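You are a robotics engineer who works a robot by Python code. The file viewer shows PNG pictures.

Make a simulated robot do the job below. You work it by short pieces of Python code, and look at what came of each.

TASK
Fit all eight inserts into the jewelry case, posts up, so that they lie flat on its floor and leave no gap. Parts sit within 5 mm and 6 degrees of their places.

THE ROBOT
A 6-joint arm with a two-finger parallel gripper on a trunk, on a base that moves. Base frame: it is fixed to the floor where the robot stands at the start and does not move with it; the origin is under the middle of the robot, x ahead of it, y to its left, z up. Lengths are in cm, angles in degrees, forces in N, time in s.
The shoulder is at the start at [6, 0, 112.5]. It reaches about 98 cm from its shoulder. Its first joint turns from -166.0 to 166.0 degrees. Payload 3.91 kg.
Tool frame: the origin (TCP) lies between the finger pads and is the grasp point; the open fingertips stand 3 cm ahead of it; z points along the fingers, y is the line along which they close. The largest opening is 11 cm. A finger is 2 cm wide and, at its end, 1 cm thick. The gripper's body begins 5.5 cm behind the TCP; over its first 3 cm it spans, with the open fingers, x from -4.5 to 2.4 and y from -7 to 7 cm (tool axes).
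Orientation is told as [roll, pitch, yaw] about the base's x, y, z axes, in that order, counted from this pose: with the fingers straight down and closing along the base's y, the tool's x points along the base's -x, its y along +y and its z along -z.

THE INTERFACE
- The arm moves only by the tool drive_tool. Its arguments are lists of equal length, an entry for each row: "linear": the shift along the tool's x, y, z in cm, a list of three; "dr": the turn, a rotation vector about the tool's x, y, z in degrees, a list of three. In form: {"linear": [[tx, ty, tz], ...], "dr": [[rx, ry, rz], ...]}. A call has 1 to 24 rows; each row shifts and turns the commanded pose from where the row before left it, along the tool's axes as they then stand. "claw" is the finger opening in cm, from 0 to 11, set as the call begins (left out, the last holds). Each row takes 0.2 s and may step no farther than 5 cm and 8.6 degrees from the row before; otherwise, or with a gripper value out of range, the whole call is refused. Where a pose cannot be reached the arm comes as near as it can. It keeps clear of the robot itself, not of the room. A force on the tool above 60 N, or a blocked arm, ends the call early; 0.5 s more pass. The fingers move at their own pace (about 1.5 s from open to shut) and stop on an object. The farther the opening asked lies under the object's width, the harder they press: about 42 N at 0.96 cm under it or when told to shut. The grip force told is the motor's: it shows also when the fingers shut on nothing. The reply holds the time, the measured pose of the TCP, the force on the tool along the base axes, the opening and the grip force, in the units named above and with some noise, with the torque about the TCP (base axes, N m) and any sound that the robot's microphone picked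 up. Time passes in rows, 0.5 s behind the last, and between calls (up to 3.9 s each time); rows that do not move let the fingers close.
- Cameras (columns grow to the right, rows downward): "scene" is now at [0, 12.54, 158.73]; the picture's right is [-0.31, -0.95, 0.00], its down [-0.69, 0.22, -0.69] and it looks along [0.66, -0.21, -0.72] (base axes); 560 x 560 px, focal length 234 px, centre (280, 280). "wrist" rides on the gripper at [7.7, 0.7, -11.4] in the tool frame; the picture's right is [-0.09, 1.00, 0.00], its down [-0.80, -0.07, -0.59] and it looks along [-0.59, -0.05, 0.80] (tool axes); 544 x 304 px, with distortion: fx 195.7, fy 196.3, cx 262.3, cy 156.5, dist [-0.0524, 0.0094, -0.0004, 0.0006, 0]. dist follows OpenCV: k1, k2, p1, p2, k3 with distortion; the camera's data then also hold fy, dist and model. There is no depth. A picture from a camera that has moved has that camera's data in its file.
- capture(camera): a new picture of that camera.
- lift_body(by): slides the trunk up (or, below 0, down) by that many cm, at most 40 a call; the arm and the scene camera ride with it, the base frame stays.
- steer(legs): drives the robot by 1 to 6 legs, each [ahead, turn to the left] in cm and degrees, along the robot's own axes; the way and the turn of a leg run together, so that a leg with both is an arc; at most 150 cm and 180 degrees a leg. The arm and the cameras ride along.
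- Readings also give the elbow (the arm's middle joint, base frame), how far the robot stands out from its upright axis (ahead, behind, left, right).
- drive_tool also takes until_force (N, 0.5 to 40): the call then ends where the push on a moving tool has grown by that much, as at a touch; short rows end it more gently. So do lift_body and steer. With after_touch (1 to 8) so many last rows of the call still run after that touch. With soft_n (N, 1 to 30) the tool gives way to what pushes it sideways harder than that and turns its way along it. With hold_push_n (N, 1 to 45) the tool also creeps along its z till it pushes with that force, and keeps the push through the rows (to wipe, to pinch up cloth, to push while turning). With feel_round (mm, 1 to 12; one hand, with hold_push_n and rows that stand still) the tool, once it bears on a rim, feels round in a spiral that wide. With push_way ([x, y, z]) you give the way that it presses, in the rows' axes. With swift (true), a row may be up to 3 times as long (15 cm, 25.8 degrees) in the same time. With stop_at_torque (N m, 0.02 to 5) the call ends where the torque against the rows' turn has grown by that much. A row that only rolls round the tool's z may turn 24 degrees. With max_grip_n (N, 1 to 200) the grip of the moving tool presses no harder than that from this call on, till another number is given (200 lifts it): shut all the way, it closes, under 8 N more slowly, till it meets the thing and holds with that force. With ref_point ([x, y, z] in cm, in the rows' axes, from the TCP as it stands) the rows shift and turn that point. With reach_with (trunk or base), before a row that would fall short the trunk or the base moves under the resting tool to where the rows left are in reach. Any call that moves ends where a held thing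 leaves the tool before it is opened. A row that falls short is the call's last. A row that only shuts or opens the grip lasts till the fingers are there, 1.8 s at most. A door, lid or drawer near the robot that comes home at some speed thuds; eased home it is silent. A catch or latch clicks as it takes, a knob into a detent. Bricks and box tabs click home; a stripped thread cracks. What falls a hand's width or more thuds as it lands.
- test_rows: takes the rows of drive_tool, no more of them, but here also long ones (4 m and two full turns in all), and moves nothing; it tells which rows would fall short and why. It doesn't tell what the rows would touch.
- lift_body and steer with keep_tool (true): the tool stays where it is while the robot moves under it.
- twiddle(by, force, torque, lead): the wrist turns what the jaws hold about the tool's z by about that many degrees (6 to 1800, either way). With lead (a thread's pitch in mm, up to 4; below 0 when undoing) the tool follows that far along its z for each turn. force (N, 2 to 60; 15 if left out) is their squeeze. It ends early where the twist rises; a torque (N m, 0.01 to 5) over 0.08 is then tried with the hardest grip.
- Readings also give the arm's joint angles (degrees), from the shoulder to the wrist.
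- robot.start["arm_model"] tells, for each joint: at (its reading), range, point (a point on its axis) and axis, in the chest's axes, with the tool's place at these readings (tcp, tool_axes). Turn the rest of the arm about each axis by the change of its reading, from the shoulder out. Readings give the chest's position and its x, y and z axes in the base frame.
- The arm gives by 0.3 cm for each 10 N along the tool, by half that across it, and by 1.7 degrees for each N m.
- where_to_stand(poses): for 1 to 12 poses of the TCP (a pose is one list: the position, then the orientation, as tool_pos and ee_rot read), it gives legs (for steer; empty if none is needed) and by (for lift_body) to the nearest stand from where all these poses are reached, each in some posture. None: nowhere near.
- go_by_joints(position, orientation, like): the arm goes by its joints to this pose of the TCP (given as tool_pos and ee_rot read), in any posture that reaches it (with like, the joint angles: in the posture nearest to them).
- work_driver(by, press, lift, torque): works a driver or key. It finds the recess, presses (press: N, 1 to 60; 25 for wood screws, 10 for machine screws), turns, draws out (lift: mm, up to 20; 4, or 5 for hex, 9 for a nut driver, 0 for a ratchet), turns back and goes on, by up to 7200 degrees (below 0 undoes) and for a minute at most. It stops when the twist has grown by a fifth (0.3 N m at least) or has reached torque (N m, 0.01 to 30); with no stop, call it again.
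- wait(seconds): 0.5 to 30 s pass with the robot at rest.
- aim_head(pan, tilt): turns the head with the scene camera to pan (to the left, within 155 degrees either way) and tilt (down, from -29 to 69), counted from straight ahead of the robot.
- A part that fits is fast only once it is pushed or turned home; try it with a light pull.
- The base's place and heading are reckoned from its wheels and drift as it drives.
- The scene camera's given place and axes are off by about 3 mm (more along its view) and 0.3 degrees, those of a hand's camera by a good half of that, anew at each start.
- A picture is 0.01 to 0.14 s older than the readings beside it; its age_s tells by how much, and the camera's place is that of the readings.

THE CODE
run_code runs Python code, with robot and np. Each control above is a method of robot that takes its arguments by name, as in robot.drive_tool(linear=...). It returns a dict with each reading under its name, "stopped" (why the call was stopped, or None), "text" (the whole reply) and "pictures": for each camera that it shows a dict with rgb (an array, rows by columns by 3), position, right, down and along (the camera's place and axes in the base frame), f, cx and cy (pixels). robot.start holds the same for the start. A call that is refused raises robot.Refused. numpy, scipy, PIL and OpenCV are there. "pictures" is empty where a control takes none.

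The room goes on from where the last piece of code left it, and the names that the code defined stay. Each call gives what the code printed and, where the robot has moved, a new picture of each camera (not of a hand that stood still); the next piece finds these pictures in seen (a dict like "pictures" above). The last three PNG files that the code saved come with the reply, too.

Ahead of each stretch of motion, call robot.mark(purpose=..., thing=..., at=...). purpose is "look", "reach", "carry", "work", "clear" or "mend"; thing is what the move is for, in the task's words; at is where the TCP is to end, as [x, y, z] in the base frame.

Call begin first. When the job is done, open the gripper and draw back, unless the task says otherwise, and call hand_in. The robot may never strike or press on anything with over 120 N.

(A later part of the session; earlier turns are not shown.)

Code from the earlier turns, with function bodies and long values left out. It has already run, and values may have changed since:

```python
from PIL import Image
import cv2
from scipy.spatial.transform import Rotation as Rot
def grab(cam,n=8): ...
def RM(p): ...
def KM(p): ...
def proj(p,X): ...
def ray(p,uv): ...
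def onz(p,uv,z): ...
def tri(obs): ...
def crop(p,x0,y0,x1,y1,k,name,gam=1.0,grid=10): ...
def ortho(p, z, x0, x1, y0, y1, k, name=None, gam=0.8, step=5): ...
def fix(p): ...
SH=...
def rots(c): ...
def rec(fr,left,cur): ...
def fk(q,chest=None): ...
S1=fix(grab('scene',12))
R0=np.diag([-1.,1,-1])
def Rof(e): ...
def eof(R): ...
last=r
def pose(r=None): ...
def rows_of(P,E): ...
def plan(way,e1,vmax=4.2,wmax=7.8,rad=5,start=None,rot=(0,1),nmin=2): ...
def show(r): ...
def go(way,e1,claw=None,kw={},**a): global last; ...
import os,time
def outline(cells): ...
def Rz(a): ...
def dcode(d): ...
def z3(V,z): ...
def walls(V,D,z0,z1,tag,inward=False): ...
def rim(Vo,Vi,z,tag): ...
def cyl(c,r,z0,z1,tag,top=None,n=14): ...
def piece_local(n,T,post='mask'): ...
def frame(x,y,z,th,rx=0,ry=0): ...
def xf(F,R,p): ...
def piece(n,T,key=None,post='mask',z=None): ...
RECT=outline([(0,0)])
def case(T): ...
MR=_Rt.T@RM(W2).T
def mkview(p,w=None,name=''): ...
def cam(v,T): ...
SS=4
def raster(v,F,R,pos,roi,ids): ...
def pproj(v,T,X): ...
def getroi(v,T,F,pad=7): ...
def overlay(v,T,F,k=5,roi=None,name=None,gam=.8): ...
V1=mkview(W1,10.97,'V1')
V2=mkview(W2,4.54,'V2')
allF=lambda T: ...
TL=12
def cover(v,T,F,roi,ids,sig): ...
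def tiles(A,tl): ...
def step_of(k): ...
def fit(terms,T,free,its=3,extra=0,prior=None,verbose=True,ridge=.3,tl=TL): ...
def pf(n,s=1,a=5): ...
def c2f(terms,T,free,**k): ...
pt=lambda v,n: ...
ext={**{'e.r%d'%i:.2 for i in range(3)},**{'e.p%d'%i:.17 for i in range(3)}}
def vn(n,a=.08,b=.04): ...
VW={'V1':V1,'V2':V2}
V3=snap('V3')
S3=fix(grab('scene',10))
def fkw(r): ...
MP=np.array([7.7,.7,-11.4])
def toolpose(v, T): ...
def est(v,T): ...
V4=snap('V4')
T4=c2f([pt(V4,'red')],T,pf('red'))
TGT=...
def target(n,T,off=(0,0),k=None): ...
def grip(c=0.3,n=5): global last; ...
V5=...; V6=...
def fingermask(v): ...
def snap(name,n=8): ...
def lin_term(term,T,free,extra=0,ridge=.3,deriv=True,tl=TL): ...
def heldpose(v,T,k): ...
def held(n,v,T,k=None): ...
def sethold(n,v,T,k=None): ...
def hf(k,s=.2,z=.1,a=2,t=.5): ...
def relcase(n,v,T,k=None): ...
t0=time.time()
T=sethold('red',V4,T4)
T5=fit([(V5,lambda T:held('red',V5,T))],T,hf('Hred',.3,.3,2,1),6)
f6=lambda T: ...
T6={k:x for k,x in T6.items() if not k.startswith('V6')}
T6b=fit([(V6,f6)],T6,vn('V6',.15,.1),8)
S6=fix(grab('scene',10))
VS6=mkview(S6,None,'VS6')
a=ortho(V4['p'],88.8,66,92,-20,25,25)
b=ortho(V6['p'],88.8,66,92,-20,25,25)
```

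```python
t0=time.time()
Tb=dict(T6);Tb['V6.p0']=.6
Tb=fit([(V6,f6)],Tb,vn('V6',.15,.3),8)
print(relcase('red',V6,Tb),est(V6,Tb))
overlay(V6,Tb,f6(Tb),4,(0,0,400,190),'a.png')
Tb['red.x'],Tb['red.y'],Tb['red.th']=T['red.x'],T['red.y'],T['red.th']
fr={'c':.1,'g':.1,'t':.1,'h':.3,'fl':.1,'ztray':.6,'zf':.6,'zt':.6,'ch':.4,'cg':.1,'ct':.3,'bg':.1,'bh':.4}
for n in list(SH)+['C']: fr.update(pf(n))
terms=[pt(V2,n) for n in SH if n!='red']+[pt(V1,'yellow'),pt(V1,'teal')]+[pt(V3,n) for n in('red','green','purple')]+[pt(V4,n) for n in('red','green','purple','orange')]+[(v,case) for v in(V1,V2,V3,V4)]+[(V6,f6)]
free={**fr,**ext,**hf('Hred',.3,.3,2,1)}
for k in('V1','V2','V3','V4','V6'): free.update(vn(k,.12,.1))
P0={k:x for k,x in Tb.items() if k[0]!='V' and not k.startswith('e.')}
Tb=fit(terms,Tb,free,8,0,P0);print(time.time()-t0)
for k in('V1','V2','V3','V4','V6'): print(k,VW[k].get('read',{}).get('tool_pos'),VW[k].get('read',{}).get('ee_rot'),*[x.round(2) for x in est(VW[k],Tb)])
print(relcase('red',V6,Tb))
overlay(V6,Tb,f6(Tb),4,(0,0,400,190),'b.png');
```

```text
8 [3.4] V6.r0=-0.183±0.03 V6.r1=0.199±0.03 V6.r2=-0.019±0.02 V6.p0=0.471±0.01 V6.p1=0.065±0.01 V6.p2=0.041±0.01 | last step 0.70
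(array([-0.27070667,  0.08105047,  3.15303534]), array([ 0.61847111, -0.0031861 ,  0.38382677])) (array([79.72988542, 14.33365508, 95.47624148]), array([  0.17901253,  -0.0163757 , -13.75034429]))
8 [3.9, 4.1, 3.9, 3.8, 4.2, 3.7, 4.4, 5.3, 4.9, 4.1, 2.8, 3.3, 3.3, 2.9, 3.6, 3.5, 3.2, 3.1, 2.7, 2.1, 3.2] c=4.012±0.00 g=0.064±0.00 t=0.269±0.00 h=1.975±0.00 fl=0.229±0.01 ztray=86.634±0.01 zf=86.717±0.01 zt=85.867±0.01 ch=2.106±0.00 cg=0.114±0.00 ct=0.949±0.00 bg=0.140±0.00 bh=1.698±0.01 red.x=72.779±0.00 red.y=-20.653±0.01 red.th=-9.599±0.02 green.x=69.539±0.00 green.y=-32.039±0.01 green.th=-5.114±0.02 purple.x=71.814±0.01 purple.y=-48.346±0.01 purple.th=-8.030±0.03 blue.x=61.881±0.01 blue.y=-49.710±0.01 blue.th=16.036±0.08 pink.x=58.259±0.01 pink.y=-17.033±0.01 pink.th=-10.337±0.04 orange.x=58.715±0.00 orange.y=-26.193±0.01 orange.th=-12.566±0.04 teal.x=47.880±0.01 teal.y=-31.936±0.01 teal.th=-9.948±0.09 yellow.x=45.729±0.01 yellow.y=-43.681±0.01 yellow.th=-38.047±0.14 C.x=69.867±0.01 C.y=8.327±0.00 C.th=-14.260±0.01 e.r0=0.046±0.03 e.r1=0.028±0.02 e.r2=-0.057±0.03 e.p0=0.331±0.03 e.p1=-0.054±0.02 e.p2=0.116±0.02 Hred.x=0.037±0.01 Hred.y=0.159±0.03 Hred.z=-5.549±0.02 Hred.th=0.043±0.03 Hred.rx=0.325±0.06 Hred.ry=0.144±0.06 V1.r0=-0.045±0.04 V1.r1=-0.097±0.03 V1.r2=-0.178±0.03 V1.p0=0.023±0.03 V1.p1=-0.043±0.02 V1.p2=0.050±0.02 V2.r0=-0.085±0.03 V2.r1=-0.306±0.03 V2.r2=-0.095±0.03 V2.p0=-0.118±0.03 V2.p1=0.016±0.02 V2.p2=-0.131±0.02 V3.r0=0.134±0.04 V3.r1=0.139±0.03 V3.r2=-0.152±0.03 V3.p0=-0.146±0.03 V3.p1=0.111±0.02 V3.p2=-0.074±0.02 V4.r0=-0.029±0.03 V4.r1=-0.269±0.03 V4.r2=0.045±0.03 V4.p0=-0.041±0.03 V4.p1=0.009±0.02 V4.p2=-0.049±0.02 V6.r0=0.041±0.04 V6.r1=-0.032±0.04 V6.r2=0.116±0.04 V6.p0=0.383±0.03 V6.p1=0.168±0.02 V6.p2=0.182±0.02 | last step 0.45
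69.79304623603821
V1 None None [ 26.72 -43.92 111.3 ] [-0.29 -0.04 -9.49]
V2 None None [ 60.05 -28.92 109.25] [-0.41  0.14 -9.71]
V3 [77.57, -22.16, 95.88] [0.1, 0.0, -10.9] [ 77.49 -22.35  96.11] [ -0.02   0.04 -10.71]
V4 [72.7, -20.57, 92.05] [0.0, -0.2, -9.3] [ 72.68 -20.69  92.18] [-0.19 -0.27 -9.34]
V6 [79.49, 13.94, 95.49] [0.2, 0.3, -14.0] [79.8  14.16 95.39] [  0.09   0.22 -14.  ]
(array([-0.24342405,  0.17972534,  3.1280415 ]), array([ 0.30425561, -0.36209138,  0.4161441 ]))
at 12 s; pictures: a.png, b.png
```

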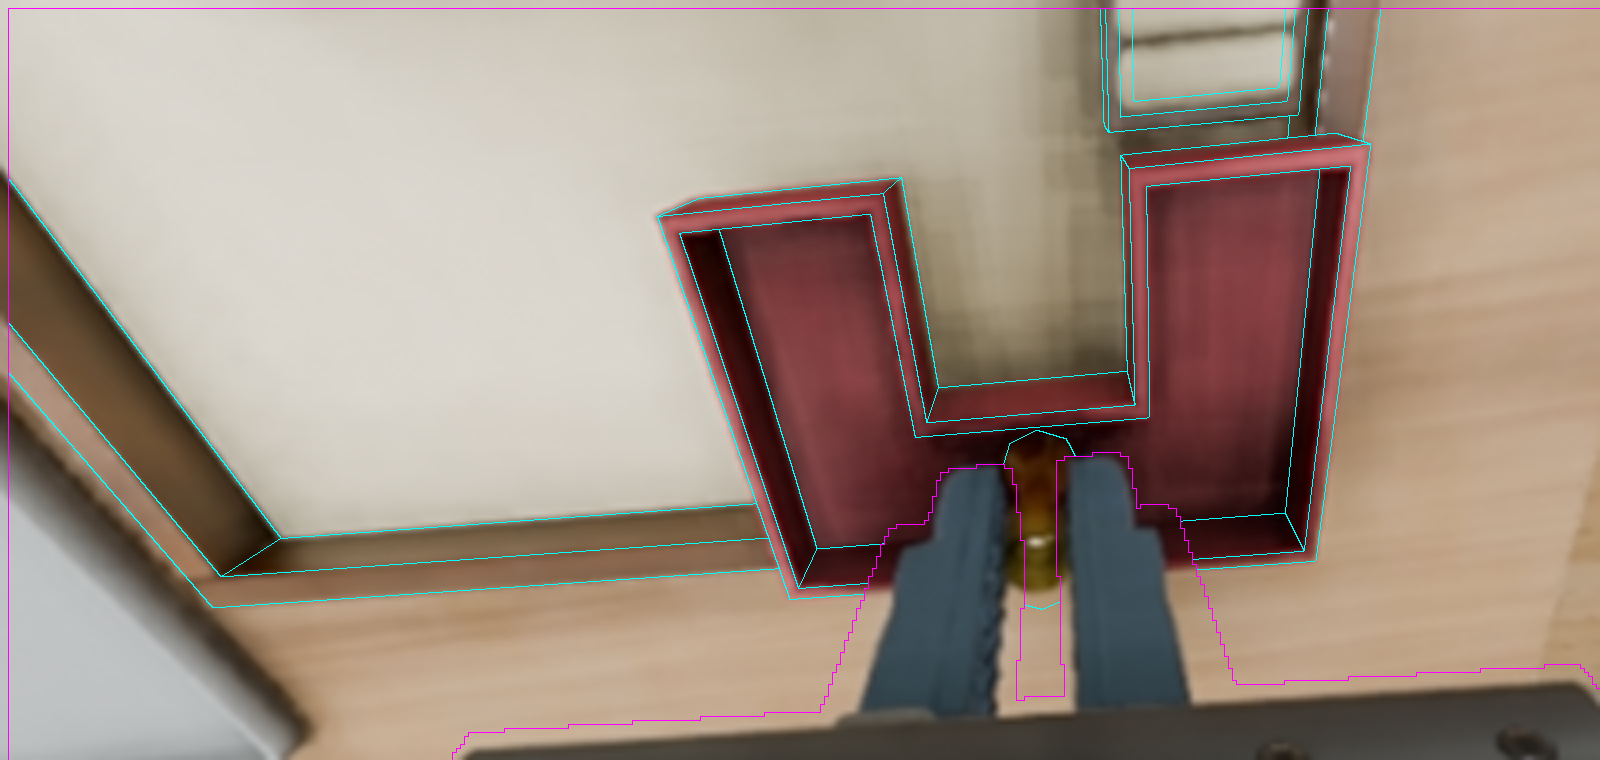

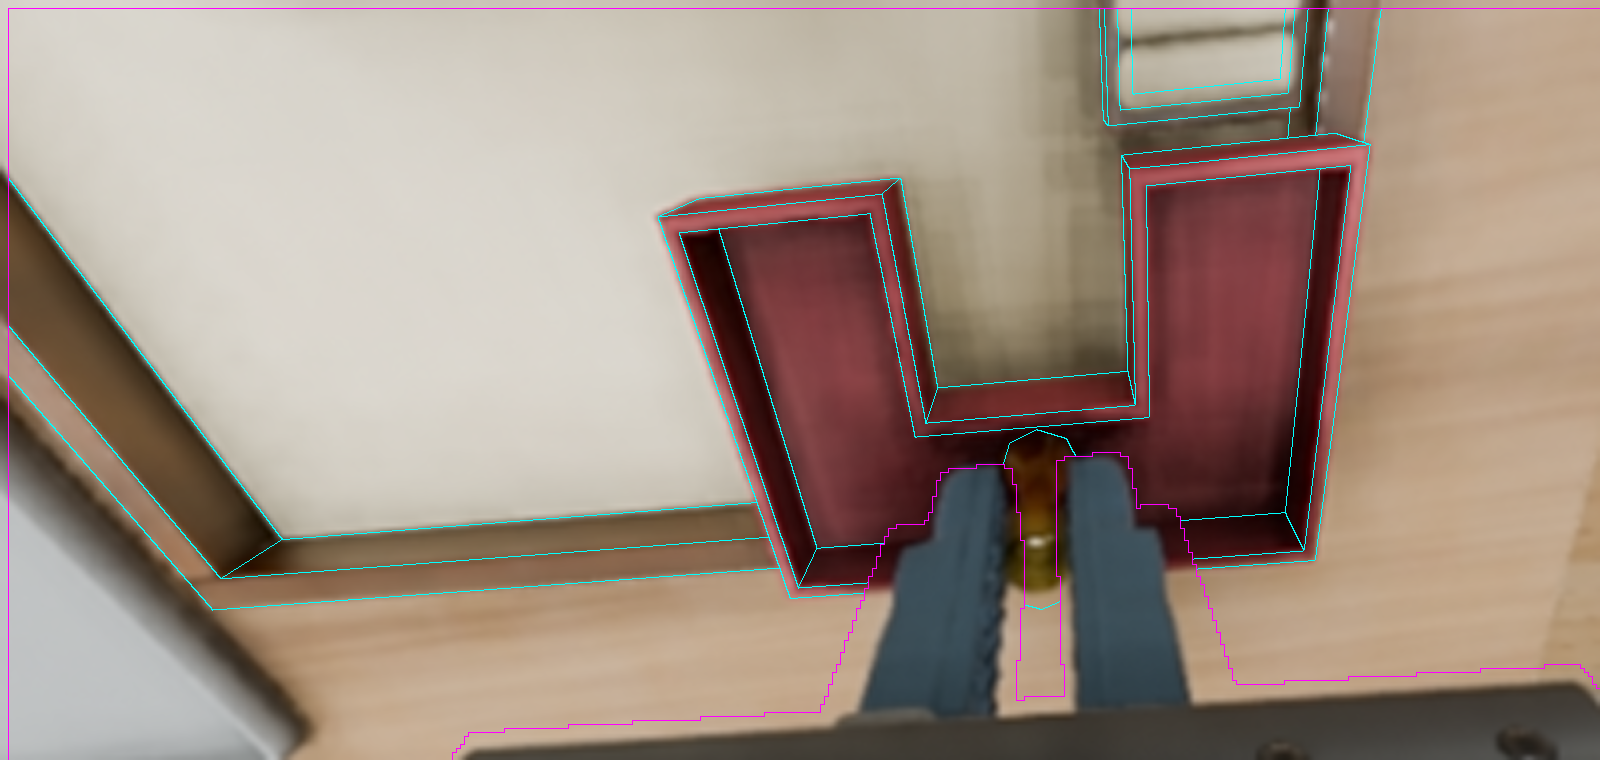

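```python
import scipy.sparse as sp
def raster2(v,F,R,pos,roi):
    x0,y0,x1,y1=roi;K=v['K'];Wd,H=(x1-x0)*SS,(y1-y0)*SS
    FI=np.full((H,Wd),len(F),np.int16);Z=np.zeros((H,Wd),np.float32)
    xs=((x0-.5+(np.arange(Wd)+.5)/SS-K[0,2])/K[0,0]).astype(np.float32);ys=((y0-.5+(np.arange(H)+.5)/SS-K[1,2])/K[1,1]).astype(np.float32)
    for fi,(t,q) in enumerate(F):
        Y=(q-pos)@R.T
        if Y[:,2].min()<1: continue
        u=(Y[:,0]/Y[:,2]*K[0,0]+K[0,2]-x0+.5)*SS-.5;w=(Y[:,1]/Y[:,2]*K[1,1]+K[1,2]-y0+.5)*SS-.5
        a0,a1,b0,b1=max(int(u.min()),0),min(int(u.max())+2,Wd),max(int(w.min()),0),min(int(w.max())+2,H)
        if a0>=a1 or b0>=b1: continue
        Y2=np.roll(Y,-1,0); nn=np.array([(Y[:,1]*Y2[:,2]-Y[:,2]*Y2[:,1]).sum(),(Y[:,2]*Y2[:,0]-Y[:,0]*Y2[:,2]).sum(),(Y[:,0]*Y2[:,1]-Y[:,1]*Y2[:,0]).sum()]);d=nn@Y[0]
        if d>=-1e-9: continue
        yy=np.arange(b0,b1)[:,None];xx=np.arange(a0,a1,dtype=np.float32)[None];m=np.zeros((b1-b0,a1-a0),bool)
        for i in range(len(u)):
            j=(i+1)%len(u)
            lo,hi=max(int(np.ceil(min(w[i],w[j])))-b0,0),min(int(np.ceil(max(w[i],w[j])))-b0,b1-b0)
            if hi>lo: m[lo:hi]^=xx<(u[i]+(yy[lo:hi]-w[i])*(u[j]-u[i])/(w[j]-w[i])).astype(np.float32)
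        nn=(nn/d).astype(np.float32);iz=(nn[0]*xs[a0:a1])[None]+(nn[1]*ys[b0:b1]+nn[2])[:,None]
        Zs=Z[b0:b1,a0:a1];m&=iz>Zs;np.copyto(Zs,iz,where=m);np.copyto(FI[b0:b1,a0:a1],np.int16(fi),where=m)
    return FI,Z
def lin_term(term,T,free,extra=0,ridge=.3,deriv=True,tl=TL):
    v,fn=term[:2];F=fn(T);roi=getroi(v,T,[f for f in F if f[0]!='X'],5+int(2*extra));x0,y0,x1,y1=roi
    if len(term)>2: x0,y0,x1,y1=roi=(max(x0,term[2][0]),max(y0,term[2][1]),min(x1,term[2][2]),min(y1,term[2][3]))
    if x1-x0<6 or y1-y0<6: return None
    ids={'bg':0,'X':1};sig=np.hypot(v.get('sig',.85),extra);R,pos=cam(v,T)
    FI,Z=raster2(v,F,R,pos,roi);vis=np.bincount(FI.ravel(),minlength=len(F)+1)>0
    lut=np.array([ids.setdefault(t,len(ids)) if vis[i] else 0 for i,(t,q) in enumerate(F)]+[0],np.uint8);ID=lut[FI]
    H,Wd=y1-y0,x1-x0;nf=len(ids)
    pix=((np.arange(H*SS)//SS)[:,None]*Wd+(np.arange(Wd*SS)//SS)[None]).astype(np.int32)
    A=np.bincount((pix*nf+ID).ravel(),minlength=H*Wd*nf).reshape(H,Wd,nf).astype(np.float32)/SS**2
    A=cv2.GaussianBlur(A,(0,0),sig,borderType=cv2.BORDER_REPLICATE).reshape(H,Wd,nf)
    im=v['im'] if not extra else cv2.GaussianBlur(v['im'],(0,0),extra)
    ok=v['ok'] if not extra else cv2.erode(v['ok'],np.ones((1+2*int(extra),)*2,np.uint8))
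    w=ok[y0:y1,x0:x1]*(A[...,1]<.03)*(cv2.dilate((A.max(-1)<.9).astype(np.uint8),np.ones((3,3),np.uint8))>0)
    wt=tiles(w[...,None].astype(np.float32),tl);sel=wt.sum((1,2))>5
    if sel.sum()<2: return None
    wt=wt[sel];At=tiles(A,tl)[sel];It=tiles(im[y0:y1,x0:x1],tl)[sel];w0=wt.copy()
    for it in range(3):
        Aw=At*wt;G=Aw.transpose(0,2,1)@At;b=Aw.transpose(0,2,1)@It
        cm=np.linalg.solve(G.sum(0)+.05*np.eye(nf),b.sum(0)+.05*100);Gi=np.linalg.inv(G+ridge*np.eye(nf,dtype=np.float32)).astype(np.float32)
        col=(Gi@(b+ridge*cm)).astype(np.float32);res=It-At@col;e=np.sqrt((res**2).mean(-1,keepdims=True))
        sc=max(np.median(e[w0>0]),1.5)
        if it<2: wt=w0/(1+(e/(2.5*sc))**2)
    if not deriv: return sc,int(w0.sum())
    colall=np.zeros((len(sel),nf,3),np.float32);colall[:]=cm;colall[sel]=col;ntx=-(-Wd//tl)
    Q=np.vstack([q for t,q in F]);UV=pproj(v,T,Q);US=(UV-[x0,y0]+.5)*SS-.5
    ln=np.array([len(q) for t,q in F]);st=np.r_[0,np.cumsum(ln)[:-1]];mx=min(ln.max(),20)
    Ea=np.vstack([st[:,None]+np.arange(mx)%ln[:,None],np.zeros((1,mx),int)]);Eb=np.vstack([st[:,None]+(np.arange(mx)+1)%ln[:,None],np.zeros((1,mx),int)])
    ya,xa=np.nonzero(ID[:,1:]!=ID[:,:-1]);yb,xb=np.nonzero(ID[1:]!=ID[:-1])
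    ax=np.r_[np.zeros(len(ya),int),np.ones(len(yb),int)];Y0=np.r_[ya,yb];X0=np.r_[xa,xb];Y1=Y0+ax;X1=X0+1-ax
    px=pix[Y0,X0];ti=(px//Wd//tl)*ntx+(px%Wd)//tl;kp=(ID[Y0,X0]!=1)&(ID[Y1,X1]!=1)
    ax,Y0,X0,Y1,X1,px,ti=[a[kp] for a in(ax,Y0,X0,Y1,X1,px,ti)];Pm=np.c_[(X0+X1)/2,(Y0+Y1)/2];ar=np.arange(len(ax))
    def near(f):
        a,b=US[Ea[f]],US[Eb[f]];d=b-a;t=np.clip(((Pm[:,None]-a)*d).sum(-1)/((d*d).sum(-1)+1e-9),0,1)
        ds=np.linalg.norm(a+t[...,None]*d-Pm[:,None],axis=-1);j=ds.argmin(1)
        return np.where(f==len(F),99,ds[ar,j]),Ea[f,j],Eb[f,j],t[ar,j]
    n0,n1=near(FI[Y0,X0]),near(FI[Y1,X1])
    u0=np.where((n0[0]<.7)&(n1[0]<.7),Z[Y0,X0]>Z[Y1,X1],n0[0]<n1[0]);ia,ib,tt=[np.where(u0,n0[i],n1[i]) for i in(1,2,3)]
    d=US[ib]-US[ia];nr=np.c_[-d[:,1],d[:,0]];nr/=np.linalg.norm(nr,axis=1,keepdims=True)+1e-9
    dc=colall[ti,ID[Y0,X0]]-colall[ti,ID[Y1,X1]];px1=pix[Y1,X1]
    J=[];ks=[]
    for k in free:
        if k[0]=='V' and not k.startswith(v['name']+'.'): continue
        T2=dict(T);h=1e-4;T2[k]=T.get(k,0)+h
        fl=(pproj(v,T2,np.vstack([q for t,q in fn(T2)]))-UV)/h
        if np.abs(fl).max()<1e-3: continue
        m=((fl[ia]*(1-tt[:,None])+fl[ib]*tt[:,None])*nr).sum(1)*nr[ar,ax]/SS/2
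        d=np.stack([np.bincount(px,dc[:,c]*m,H*Wd)+np.bincount(px1,dc[:,c]*m,H*Wd) for c in range(3)],-1).reshape(H,Wd,3).astype(np.float32)
        J.append(tiles(cv2.GaussianBlur(d,(0,0),sig),tl)[sel]);ks.append(k)
    if not J: return None
    sw=np.sqrt(wt).astype(float);At=At.astype(float);Aw=Aw.astype(float);Gi=np.linalg.inv(Aw.transpose(0,2,1)@At+ridge*np.eye(nf));mk=np.repeat(w0>0,3,-1)
    Jp=np.stack([((d-At@(Gi@(Aw.transpose(0,2,1)@d)))*sw)[mk] for d in J],1);Jr=np.stack([(d*sw)[mk] for d in J],1)
    s2=sc**2*v.get('infl',60);Hm=(Jr.T@Jp)/s2
    return ks,(Hm+Hm.T)/2,Jr.T@(res*sw)[mk]/s2,sc
t0=time.time()
Tc=fit(terms,Tb,free,8,0,P0);print(time.time()-t0)
for k in('V1','V2','V3','V4','V6'): print(k,VW[k].get('read',{}).get('tool_pos'),VW[k].get('read',{}).get('ee_rot'),*[x.round(2) for x in est(VW[k],Tc)])
print(relcase('red',V6,Tc))
overlay(V6,Tc,f6(Tc),4,(0,0,400,190),'b.png');
```

```text
8 [3.9, 3.9, 3.9, 3.8, 4.3, 3.8, 4.4, 5.1, 5.1, 3.5, 2.8, 3.2, 3.4, 2.8, 3.5, 3.5, 3.4, 3.1, 2.7, 2.6, 3.2] c=3.984±0.01 g=0.060±0.00 t=0.268±0.00 h=1.956±0.01 fl=0.222±0.01 ztray=86.840±0.14 zf=86.664±0.15 zt=85.802±0.15 ch=2.114±0.01 cg=0.161±0.01 ct=0.954±0.00 bg=0.129±0.00 bh=1.703±0.02 red.x=72.525±0.14 red.y=-20.867±0.14 red.th=-9.262±0.10 green.x=69.367±0.14 green.y=-32.197±0.14 green.th=-4.840±0.10 purple.x=71.696±0.15 purple.y=-48.389±0.15 purple.th=-7.814±0.11 blue.x=61.829±0.15 blue.y=-49.809±0.15 blue.th=16.311±0.16 pink.x=58.100±0.14 pink.y=-17.318±0.14 pink.th=-10.171±0.11 orange.x=58.585±0.14 orange.y=-26.435±0.14 orange.th=-12.294±0.13 teal.x=47.839±0.14 teal.y=-32.181±0.14 teal.th=-9.689±0.21 yellow.x=45.741±0.15 yellow.y=-43.887±0.15 yellow.th=-37.702±0.25 C.x=69.612±0.15 C.y=8.099±0.15 C.th=-14.034±0.09 e.r0=0.057±0.06 e.r1=-0.011±0.07 e.r2=-0.326±0.09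 e.p0=0.095±0.14 e.p1=-0.029±0.14 e.p2=0.044±0.14 Hred.x=-0.065±0.14 Hred.y=-0.098±0.14 Hred.z=-5.358±0.14 Hred.th=0.228±0.10 Hred.rx=0.068±0.11 Hred.ry=0.191±0.11 V1.r0=-0.082±0.09 V1.r1=-0.157±0.07 V1.r2=-0.245±0.06 V1.p0=0.130±0.08 V1.p1=0.110±0.07 V1.p2=0.080±0.08 V2.r0=0.030±0.06 V2.r1=-0.258±0.06 V2.r2=-0.086±0.05 V2.p0=-0.060±0.05 V2.p1=0.044±0.05 V2.p2=-0.048±0.05 V3.r0=0.156±0.07 V3.r1=0.259±0.06 V3.r2=-0.040±0.06 V3.p0=-0.183±0.05 V3.p1=0.028±0.05 V3.p2=-0.124±0.05 V4.r0=-0.081±0.06 V4.r1=-0.097±0.06 V4.r2=0.046±0.05 V4.p0=-0.105±0.05 V4.p1=-0.097±0.05 V4.p2=-0.125±0.05 V6.r0=-0.001±0.07 V6.r1=0.244±0.08 V6.r2=0.204±0.07 V6.p0=0.241±0.08 V6.p1=-0.090±0.07 V6.p2=0.213±0.06 | last step 0.08
19.960145235061646
V1 None None [ 26.89 -43.87 111.38] [-0.38 -0.07 -9.48]
V2 None None [ 60.11 -28.87 109.19] [-0.36  0.25 -9.68]
V3 [77.57, -22.16, 95.88] [0.1, 0.0, -10.9] [ 77.39 -22.33  96.1 ] [  0.15   0.05 -10.72]
V4 [72.7, -20.57, 92.05] [0.0, -0.2, -9.3] [ 72.56 -20.68  92.19] [-0.06 -0.33 -9.24]
V6 [79.49, 13.94, 95.49] [0.2, 0.3, -14.0] [79.6  14.15 95.22] [  0.36   0.15 -13.9 ]
(array([-0.25915128,  0.1805857 ,  3.19814613]), array([ 0.35771204, -0.34235701,  0.42962646]))
at 12 s; pictures: b.png
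```

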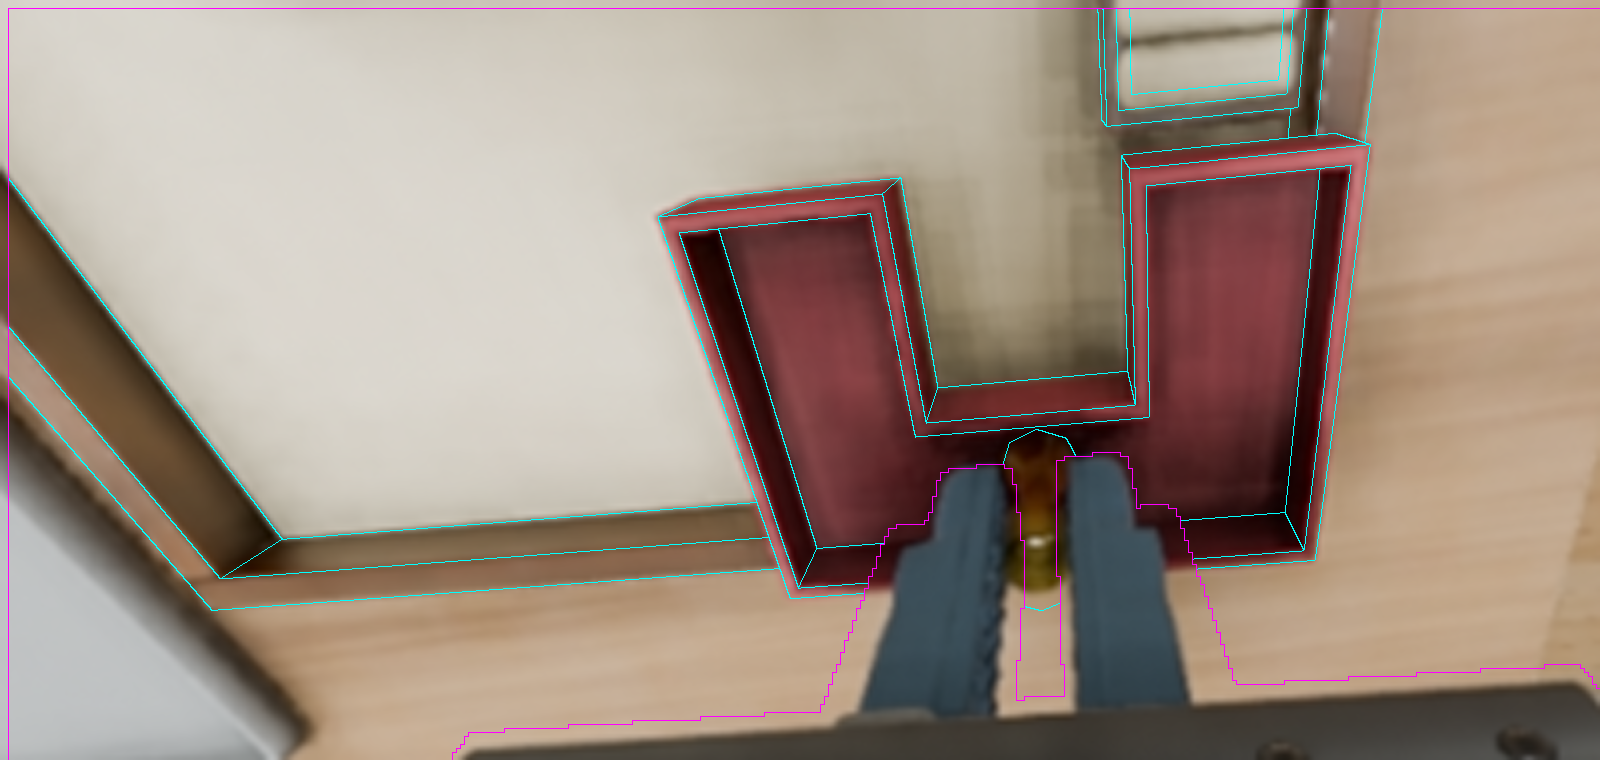

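```python
def case(T):
    V,N,D=RECT;c=T['c'];cc=c+T.get('dc',0);Vi=(V-.5)*[7*cc,5*cc]-N*[T['cg']+T.get('dW',0),T['cg']+T.get('dD',0)];Vo=Vi-N*T['ct'];zf=T['zf']
    F=walls(Vo,D,T['zt'],zf+T['ch'],'Co')+walls(Vi,D,zf,zf+T['ch'],'Ci',True)+rim(Vo,Vi,zf+T['ch'],'Cr')+[('Cf',z3(Vi,zf))]
    for i,(a,b,w) in enumerate([(1,0,1),(0,2,1),(2,1,3)]):
        B=(V*[w,1]+[a-3.5,b-2.5])*cc+N*T['bg']+[T.get('ba%d'%i,0),T.get('bb%d'%i,0)]; Bi=B+N*T['bt']
        F+=walls(B,D,zf,zf+T['bh'],'Bo')+rim(B,Bi,zf+T['bh'],'Br')+[('Bf',z3(Bi,zf+T['bh']))]
        Bm=B+N*(T['bt']+.25); F+=walls(Bm,D,zf+T['bh'],zf+T['bh']+.3,'X')+[('X',z3(Bm,zf+T['bh']+.3))]
    y=Vo[0,1]; F+=[('X',np.array([[-1.8,y-.4,T['zt']+.2],[1.8,y-.4,T['zt']+.2],[1.8,y-.4,zf+T['ch']],[-1.8,y-.4,zf+T['ch']]]))]
    return xf(F,*frame(T['C.x'],T['C.y'],0,T['C.th']))
def cam(v,T):
    pre=v.get('ext','e');n=v['name']
    dR=Rot.from_rotvec([T.get(pre+'.r%d'%i,0)+T.get(n+'.r%d'%i,0) for i in range(3)],degrees=True).as_matrix()
    dp=np.array([T.get(pre+'.p%d'%i,0)+T.get(n+'.p%d'%i,0) for i in range(3)])
    if pre=='e':
        K=KM(v['p']);K[0,0]+=T.get('dfx',0);K[1,1]+=T.get('dfy',0);K[0,2]+=T.get('dcx',0);K[1,2]+=T.get('dcy',0);v['K']=K
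    return dR.T@v['R'],v['pos']+v['R'].T@dp
terms=[pt(V2,n) for n in SH if n!='red']+[pt(V1,'yellow'),pt(V1,'teal')]+[pt(V3,n) for n in('red','green','purple')]+[pt(V4,n) for n in('red','green','purple','orange')]+[(v,case) for v in(V1,V2,V3,V4)]+[(V6,f6)]
Td=fit(terms,Tc,{**free,'dfx':2,'dfy':2,'dcx':1.5,'dcy':1.5},8,0,P0);print(relcase('red',V6,Td))
Te=fit(terms,Tc,{**free,'dc':.1,'dW':.2,'dD':.2,'bb1':.2,'bb2':.2,'ba1':.2,'ba2':.2,'bt':.1},8,0,P0);print(relcase('red',V6,Te))
overlay(V6,Td,f6(Td),4,(0,0,400,190),'a.png');overlay(V6,Te,f6(Te),4,(0,0,400,190),'b.png');overlay(V2,Te,case(Te),8,(370,0,544,145),'c.png');
```

```text
8 [3.9, 3.7, 3.7, 3.6, 4.4, 3.7, 4.3, 5.0, 4.9, 3.5, 2.8, 2.9, 3.3, 2.8, 3.2, 3.5, 3.3, 3.2, 2.7, 2.7, 3.3] c=3.991±0.01 g=0.056±0.00 t=0.274±0.00 h=1.985±0.01 fl=0.231±0.01 ztray=86.711±0.16 zf=86.637±0.16 zt=85.802±0.16 ch=2.141±0.01 cg=0.163±0.01 ct=0.953±0.00 bg=0.138±0.00 bh=1.806±0.02 red.x=72.379±0.14 red.y=-20.834±0.14 red.th=-9.331±0.10 green.x=69.208±0.14 green.y=-32.172±0.14 green.th=-4.924±0.10 purple.x=71.539±0.15 purple.y=-48.397±0.15 purple.th=-7.838±0.10 blue.x=61.638±0.15 blue.y=-49.783±0.15 blue.th=16.232±0.15 pink.x=57.918±0.14 pink.y=-17.260±0.14 pink.th=-10.258±0.11 orange.x=58.405±0.14 orange.y=-26.384±0.14 orange.th=-12.369±0.13 teal.x=47.624±0.15 teal.y=-32.114±0.14 teal.th=-9.818±0.20 yellow.x=45.507±0.15 yellow.y=-43.823±0.15 yellow.th=-37.830±0.25 C.x=69.440±0.15 C.y=8.120±0.15 C.th=-14.124±0.09 e.r0=0.261±0.12 e.r1=-0.015±0.07 e.r2=-0.251±0.09 e.p0=0.099±0.14 e.p1=0.054±0.14 e.p2=0.056±0.14 Hred.x=-0.152±0.14 Hred.y=-0.100±0.14 Hred.z=-5.439±0.14 Hred.th=0.124±0.10 Hred.rx=0.134±0.12 Hred.ry=0.243±0.12 V1.r0=-0.075±0.09 V1.r1=-0.111±0.07 V1.r2=-0.218±0.06 V1.p0=0.138±0.08 V1.p1=0.113±0.08 V1.p2=0.066±0.08 V2.r0=0.044±0.07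 V2.r1=-0.224±0.06 V2.r2=-0.085±0.05 V2.p0=-0.073±0.05 V2.p1=0.135±0.06 V2.p2=-0.001±0.06 V3.r0=0.147±0.07 V3.r1=0.239±0.06 V3.r2=-0.059±0.06 V3.p0=-0.182±0.05 V3.p1=-0.006±0.05 V3.p2=-0.096±0.05 V4.r0=-0.049±0.06 V4.r1=-0.094±0.06 V4.r2=0.042±0.05 V4.p0=-0.100±0.05 V4.p1=-0.174±0.05 V4.p2=-0.117±0.05 V6.r0=0.035±0.07 V6.r1=0.178±0.08 V6.r2=0.227±0.07 V6.p0=0.239±0.08 V6.p1=-0.058±0.07 V6.p2=0.149±0.06 dfx=-0.301±0.51 dfy=-2.197±0.32 dcx=0.192±0.15 dcy=0.901±0.72 | last step 0.58
(array([-0.25729825,  0.21218389,  3.20960018]), array([ 0.28540855, -0.43436361,  0.45838592]))
6 [3.8, 3.7, 3.9, 3.9, 4.2, 3.7, 4.6, 5.1, 5.6, 3.4, 2.8, 3.3, 3.4, 2.8, 3.4, 3.5, 3.2, 3.2, 2.7, 2.2, 3.2] c=3.971±0.01 g=0.059±0.00 t=0.267±0.00 h=1.949±0.01 fl=0.217±0.01 ztray=86.884±0.15 zf=86.575±0.15 zt=85.723±0.15 ch=2.136±0.01 cg=0.103±0.09 ct=0.958±0.00 bg=0.112±0.02 bh=1.715±0.02 red.x=72.436±0.14 red.y=-20.923±0.14 red.th=-9.535±0.10 green.x=69.229±0.14 green.y=-32.203±0.14 green.th=-5.126±0.10 purple.x=71.462±0.15 purple.y=-48.347±0.15 purple.th=-8.131±0.11 blue.x=61.643±0.15 blue.y=-49.726±0.15 blue.th=16.156±0.16 pink.x=58.057±0.14 pink.y=-17.333±0.14 pink.th=-10.346±0.12 orange.x=58.504±0.14 orange.y=-26.422±0.14 orange.th=-12.460±0.13 teal.x=47.762±0.14 teal.y=-32.136±0.14 teal.th=-9.861±0.21 yellow.x=45.632±0.15 yellow.y=-43.795±0.15 yellow.th=-37.810±0.26 C.x=69.795±0.15 C.y=8.188±0.15 C.th=-14.346±0.10 e.r0=0.107±0.06 e.r1=-0.054±0.07 e.r2=-0.123±0.09 e.p0=0.089±0.14 e.p1=-0.030±0.14 e.p2=0.048±0.14 Hred.x=-0.102±0.14 Hred.y=-0.099±0.14 Hred.z=-5.316±0.14 Hred.th=0.038±0.11 Hred.rx=0.144±0.11 Hred.ry=0.237±0.11 V1.r0=0.022±0.09 V1.r1=-0.020±0.07 V1.r2=-0.336±0.06 V1.p0=0.147±0.08 V1.p1=0.140±0.08 V1.p2=0.220±0.08 V2.r0=0.095±0.07 V2.r1=-0.214±0.06 V2.r2=-0.044±0.05 V2.p0=-0.139±0.05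 V2.p1=0.020±0.05 V2.p2=-0.035±0.05 V3.r0=0.124±0.07 V3.r1=0.147±0.06 V3.r2=0.047±0.06 V3.p0=-0.257±0.05 V3.p1=-0.016±0.05 V3.p2=-0.150±0.05 V4.r0=-0.053±0.06 V4.r1=-0.225±0.06 V4.r2=0.066±0.05 V4.p0=-0.139±0.05 V4.p1=-0.120±0.05 V4.p2=-0.147±0.05 V6.r0=-0.145±0.08 V6.r1=0.287±0.09 V6.r2=0.222±0.07 V6.p0=0.409±0.08 V6.p1=-0.030±0.07 V6.p2=0.104±0.06 dc=0.047±0.04 dW=0.045±0.12 dD=-0.065±0.10 bb1=-0.188±0.03 bb2=-0.055±0.04 ba1=-0.043±0.11 ba2=-0.061±0.04 bt=0.264±0.01 | last step 0.08
(array([-0.37647306,  0.0098065 ,  3.47183357]), array([ 0.49155005, -0.24410617,  0.53592876]))
at 12 s; pictures: a.png, b.png, c.png
```

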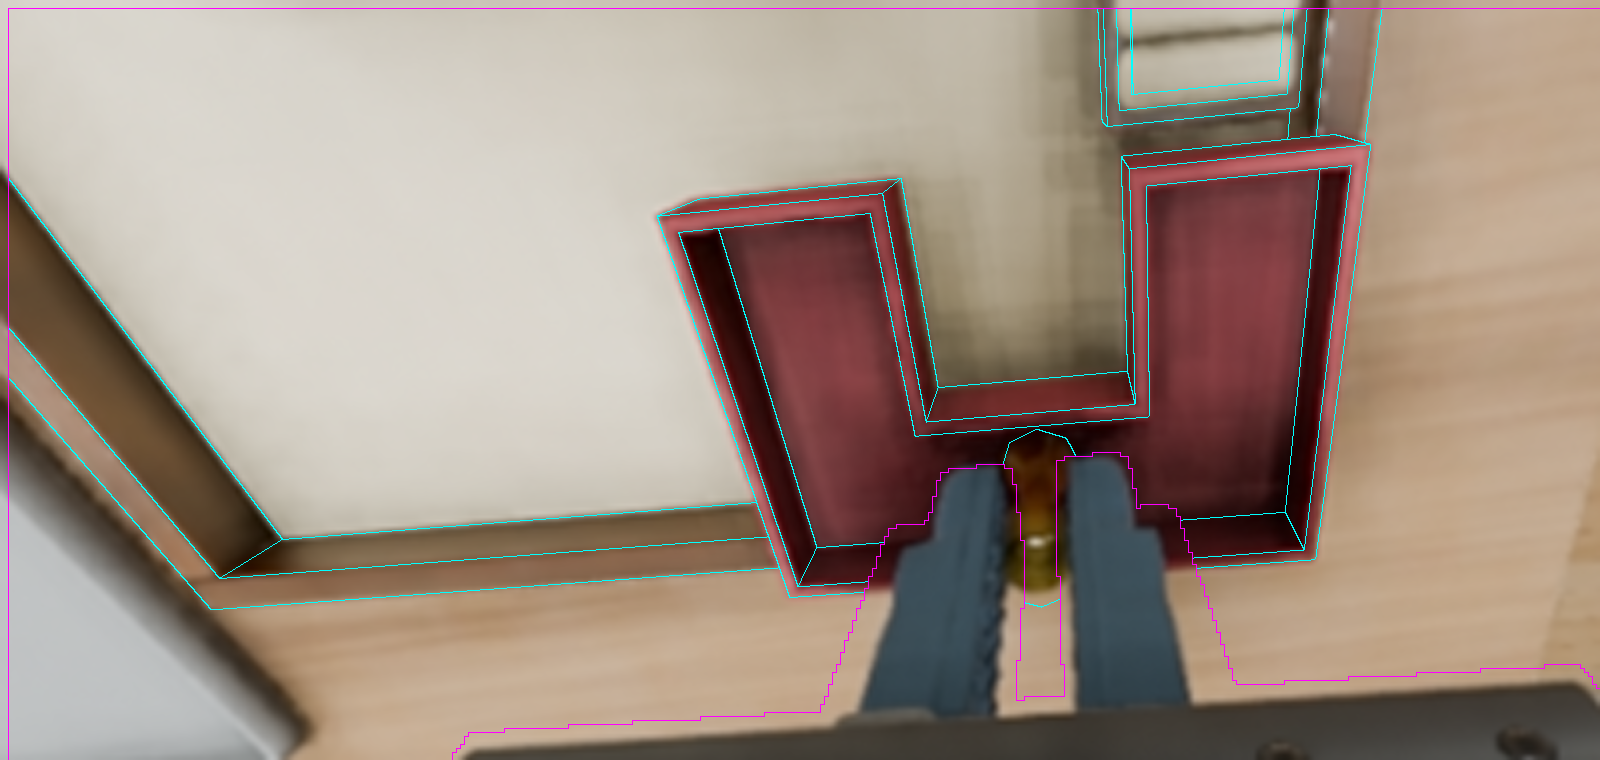

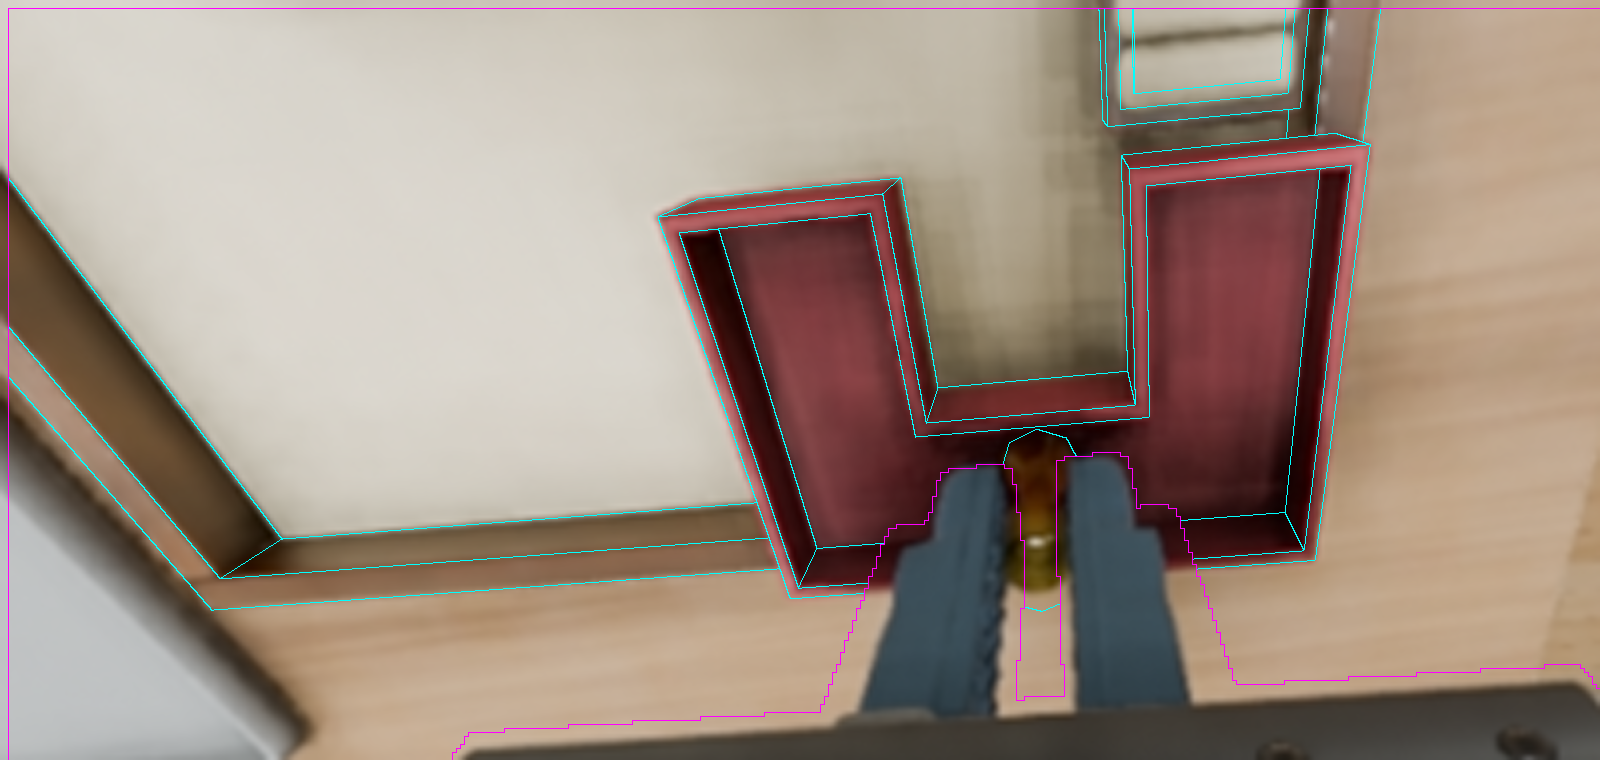

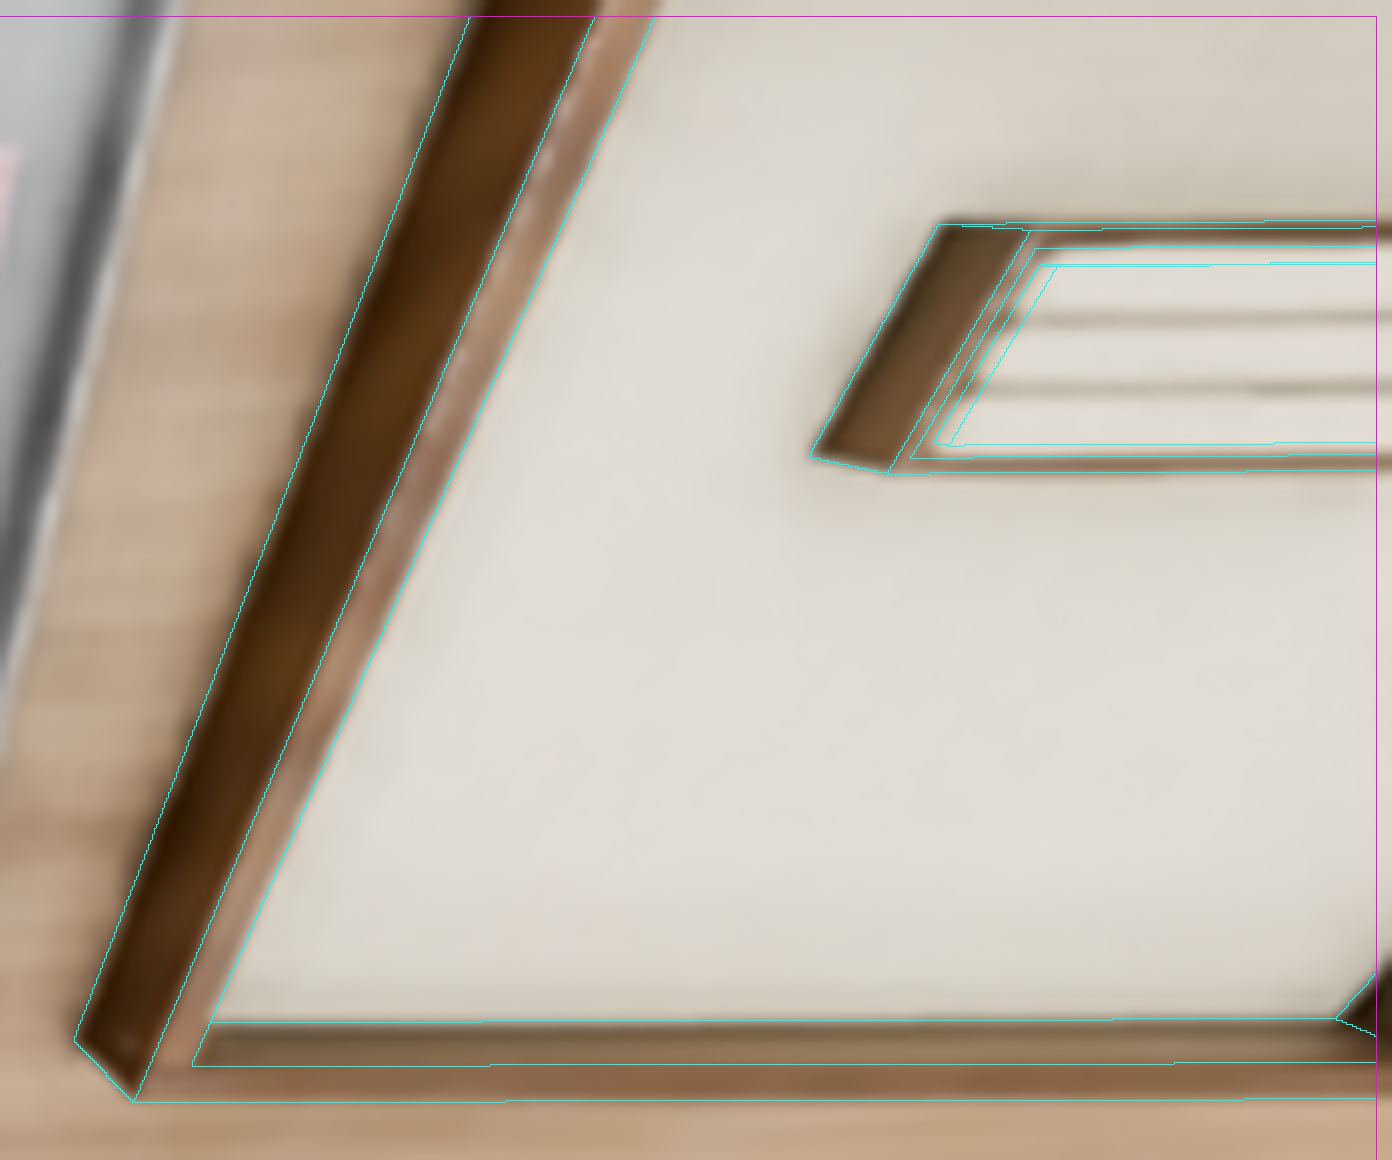

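```python
def case(T):
    V,N,D=RECT;c=T['c'];cc=c+T.get('dc',0);Vi=(V-.5)*[7*cc,5*cc]-N*[T['cg']+T.get('dW',0),T['cg']+T.get('dD',0)];Vo=Vi-N*T['ct'];zf=T['zf']
    F=walls(Vo,D,T['zt'],zf+T['ch'],'Co')+walls(Vi,D,zf,zf+T['ch'],'Ci',True)+rim(Vo,Vi,zf+T['ch'],'Cr')+[('Cf',z3(Vi,zf))]
    for i,(a,b,w) in enumerate([(1,0,1),(0,2,1),(2,1,3)]):
        B=(V*[w,1]+[a-3.5,b-2.5])*cc+N*T['bg']+[T.get('ba%d'%i,0),T.get('bb%d'%i,0)]; Bi=B+N*[T['bt'],T['bt2']]
        F+=walls(B,D,zf,zf+T['bh'],'Bo')+rim(B,Bi,zf+T['bh'],'Br')+walls(Bi,D,zf+T['bh'],zf+T['bh']+.1,'Bf')+[('Bf',z3(Bi,zf+T['bh']+.1))]
        Bm=Bi+N*.3; F+=walls(Bm,D,zf+T['bh'],zf+T['bh']+.3,'X')+[('X',z3(Bm,zf+T['bh']+.3))]
    y=Vo[0,1]; F+=[('X',np.array([[-1.8,y-.4,T['zt']+.2],[1.8,y-.4,T['zt']+.2],[1.8,y-.4,zf+T['ch']],[-1.8,y-.4,zf+T['ch']]]))]
    return xf(F,*frame(T['C.x'],T['C.y'],0,T['C.th']))
def setgam(v,g):
    if 'im0' not in v: v['im0']=v['im']
    v['im']=(128/g*(np.clip(v['im0'],0,255)/128)**g*1.3).astype(np.float32) if g!=1 else v['im0']
def overlay(v,T,F,k=5,roi=None,name=None,gam=.8):
    roi=roi or getroi(v,T,F,12);x0,y0,x1,y1=roi
    ID=raster(v,F,*cam(v,T),roi,{'bg':0,'X':1})
    im=np.clip(cv2.resize(255*(np.clip(v.get('im0',v['im'])[y0:y1,x0:x1],0,255)/255)**gam,None,fx=k,fy=k,interpolation=cv2.INTER_CUBIC),0,255).astype(np.uint8)
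    ID=cv2.resize(ID,im.shape[1::-1],interpolation=cv2.INTER_NEAREST_EXACT);ok=cv2.resize(v['ok'][y0:y1,x0:x1],im.shape[1::-1],interpolation=cv2.INTER_NEAREST)
    e=np.zeros(ID.shape,bool);e[1:]|=ID[1:]!=ID[:-1];e[:,1:]|=ID[:,1:]!=ID[:,:-1]
    m=e&(ok>0);im[m]=(im[m]*.4+np.array([0,255,255])*.6).astype(np.uint8);eo=cv2.morphologyEx(ok,cv2.MORPH_GRADIENT,np.ones((2,2),np.uint8));im[eo>0]=(255,0,255)
    if name: Image.fromarray(im).save(name)
    return im
terms=[pt(V2,n) for n in SH if n!='red']+[pt(V1,'yellow'),pt(V1,'teal')]+[pt(V3,n) for n in('red','green','purple')]+[pt(V4,n) for n in('red','green','purple','orange')]+[(v,case) for v in(V1,V2,V3,V4)]+[(V6,f6)]
Tc['bt2']=.38;Tc['bt']=.3;Tc['bg']=.07;P0['bt2']=.38;P0['bt']=.3
res={}
for g in(1,2.2):
    for k in('V1','V2','V3','V4','V6'): setgam(VW[k],g)
    res[g]=fit(terms,Tc,{**free,'bt':.2,'bt2':.2},8,0,P0);print(g,relcase('red',V6,res[g]))
overlay(V6,res[1],f6(res[1]),7,(150,0,360,160),'a.png');overlay(V6,res[2.2],f6(res[2.2]),7,(150,0,360,160),'b.png');
```

```text
8 [3.9, 3.9, 3.9, 3.8, 4.3, 3.7, 4.4, 5.1, 5.1, 3.5, 2.8, 3.2, 3.4, 2.8, 3.5, 3.5, 3.6, 3.2, 2.8, 2.6, 3.2] c=3.983±0.01 g=0.060±0.00 t=0.268±0.00 h=1.955±0.01 fl=0.221±0.01 ztray=86.844±0.15 zf=86.662±0.15 zt=85.798±0.15 ch=2.115±0.01 cg=0.171±0.01 ct=0.954±0.00 bg=0.120±0.01 bh=1.765±0.02 red.x=72.523±0.14 red.y=-20.873±0.14 red.th=-9.268±0.10 green.x=69.364±0.14 green.y=-32.200±0.14 green.th=-4.850±0.10 purple.x=71.690±0.15 purple.y=-48.387±0.15 purple.th=-7.824±0.11 blue.x=61.827±0.15 blue.y=-49.806±0.15 blue.th=16.311±0.16 pink.x=58.103±0.14 pink.y=-17.325±0.14 pink.th=-10.174±0.12 orange.x=58.586±0.14 orange.y=-26.439±0.14 orange.th=-12.289±0.13 teal.x=47.843±0.14 teal.y=-32.183±0.14 teal.th=-9.694±0.21 yellow.x=45.745±0.15 yellow.y=-43.887±0.15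 yellow.th=-37.699±0.25 C.x=69.611±0.15 C.y=8.101±0.15 C.th=-14.041±0.10 e.r0=0.050±0.06 e.r1=-0.011±0.07 e.r2=-0.324±0.09 e.p0=0.093±0.14 e.p1=-0.031±0.14 e.p2=0.044±0.14 Hred.x=-0.067±0.14 Hred.y=-0.099±0.14 Hred.z=-5.354±0.14 Hred.th=0.227±0.10 Hred.rx=0.069±0.11 Hred.ry=0.185±0.11 V1.r0=-0.101±0.09 V1.r1=-0.163±0.07 V1.r2=-0.255±0.06 V1.p0=0.137±0.08 V1.p1=0.099±0.08 V1.p2=0.082±0.08 V2.r0=0.047±0.06 V2.r1=-0.256±0.06 V2.r2=-0.081±0.05 V2.p0=-0.065±0.05 V2.p1=0.052±0.05 V2.p2=-0.040±0.05 V3.r0=0.166±0.07 V3.r1=0.255±0.06 V3.r2=-0.030±0.06 V3.p0=-0.188±0.05 V3.p1=0.032±0.05 V3.p2=-0.122±0.05 V4.r0=-0.077±0.06 V4.r1=-0.097±0.06 V4.r2=0.054±0.05 V4.p0=-0.111±0.05 V4.p1=-0.094±0.05 V4.p2=-0.124±0.05 V6.r0=-0.014±0.07 V6.r1=0.251±0.08 V6.r2=0.192±0.07 V6.p0=0.250±0.08 V6.p1=-0.095±0.07 V6.p2=0.199±0.06 bt=0.282±0.01 bt2=0.272±0.01 | last step 0.24
1 (array([-0.27069404,  0.17442047,  3.21481851]), array([ 0.37812656, -0.32301136,  0.42771556]))
8 [3.3, 2.7, 3.3, 5.4, 5.3, 3.3, 5.1, 5.0, 5.4, 2.5, 1.8, 2.4, 1.9, 2.1, 2.6, 3.6, 4.3, 3.7, 2.9, 2.7, 2.7] c=3.986±0.01 g=0.067±0.00 t=0.245±0.00 h=2.070±0.01 fl=0.220±0.01 ztray=86.795±0.14 zf=86.722±0.15 zt=85.587±0.15 ch=2.201±0.01 cg=0.157±0.01 ct=0.947±0.00 bg=0.102±0.00 bh=1.812±0.02 red.x=72.576±0.14 red.y=-20.844±0.14 red.th=-9.292±0.10 green.x=69.413±0.14 green.y=-32.185±0.14 green.th=-4.975±0.10 purple.x=71.743±0.15 purple.y=-48.392±0.15 purple.th=-7.823±0.10 blue.x=61.870±0.15 blue.y=-49.772±0.15 blue.th=16.327±0.16 pink.x=58.152±0.14 pink.y=-17.296±0.14 pink.th=-10.164±0.11 orange.x=58.625±0.14 orange.y=-26.406±0.14 orange.th=-12.250±0.13 teal.x=47.894±0.14 teal.y=-32.160±0.14 teal.th=-9.801±0.21 yellow.x=45.797±0.15 yellow.y=-43.847±0.15 yellow.th=-37.802±0.25 C.x=69.646±0.15 C.y=8.084±0.15 C.th=-14.002±0.09 e.r0=-0.074±0.06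 e.r1=0.054±0.07 e.r2=-0.288±0.09 e.p0=0.083±0.14 e.p1=-0.029±0.14 e.p2=0.010±0.14 Hred.x=-0.046±0.14 Hred.y=-0.093±0.14 Hred.z=-5.395±0.14 Hred.th=0.173±0.10 Hred.rx=0.137±0.12 Hred.ry=-0.017±0.11 V1.r0=-0.138±0.09 V1.r1=-0.144±0.07 V1.r2=-0.249±0.06 V1.p0=0.113±0.08 V1.p1=0.005±0.07 V1.p2=0.159±0.08 V2.r0=0.042±0.06 V2.r1=-0.246±0.06 V2.r2=-0.065±0.05 V2.p0=-0.081±0.05 V2.p1=0.025±0.05 V2.p2=-0.029±0.05 V3.r0=0.117±0.07 V3.r1=0.245±0.06 V3.r2=-0.025±0.05 V3.p0=-0.169±0.05 V3.p1=0.050±0.05 V3.p2=-0.142±0.05 V4.r0=-0.039±0.06 V4.r1=-0.076±0.06 V4.r2=0.076±0.05 V4.p0=-0.094±0.05 V4.p1=-0.047±0.05 V4.p2=-0.128±0.05 V6.r0=-0.009±0.07 V6.r1=0.235±0.08 V6.r2=0.157±0.06 V6.p0=0.250±0.08 V6.p1=-0.039±0.07 V6.p2=0.129±0.06 bt=0.293±0.01 bt2=0.314±0.01 | last step 0.73
2.2 (array([-0.2658176 ,  0.15673089,  3.20174699]), array([ 0.30432891, -0.12929899,  0.46352536]))
at 12 s; pictures: a.png, b.png
```

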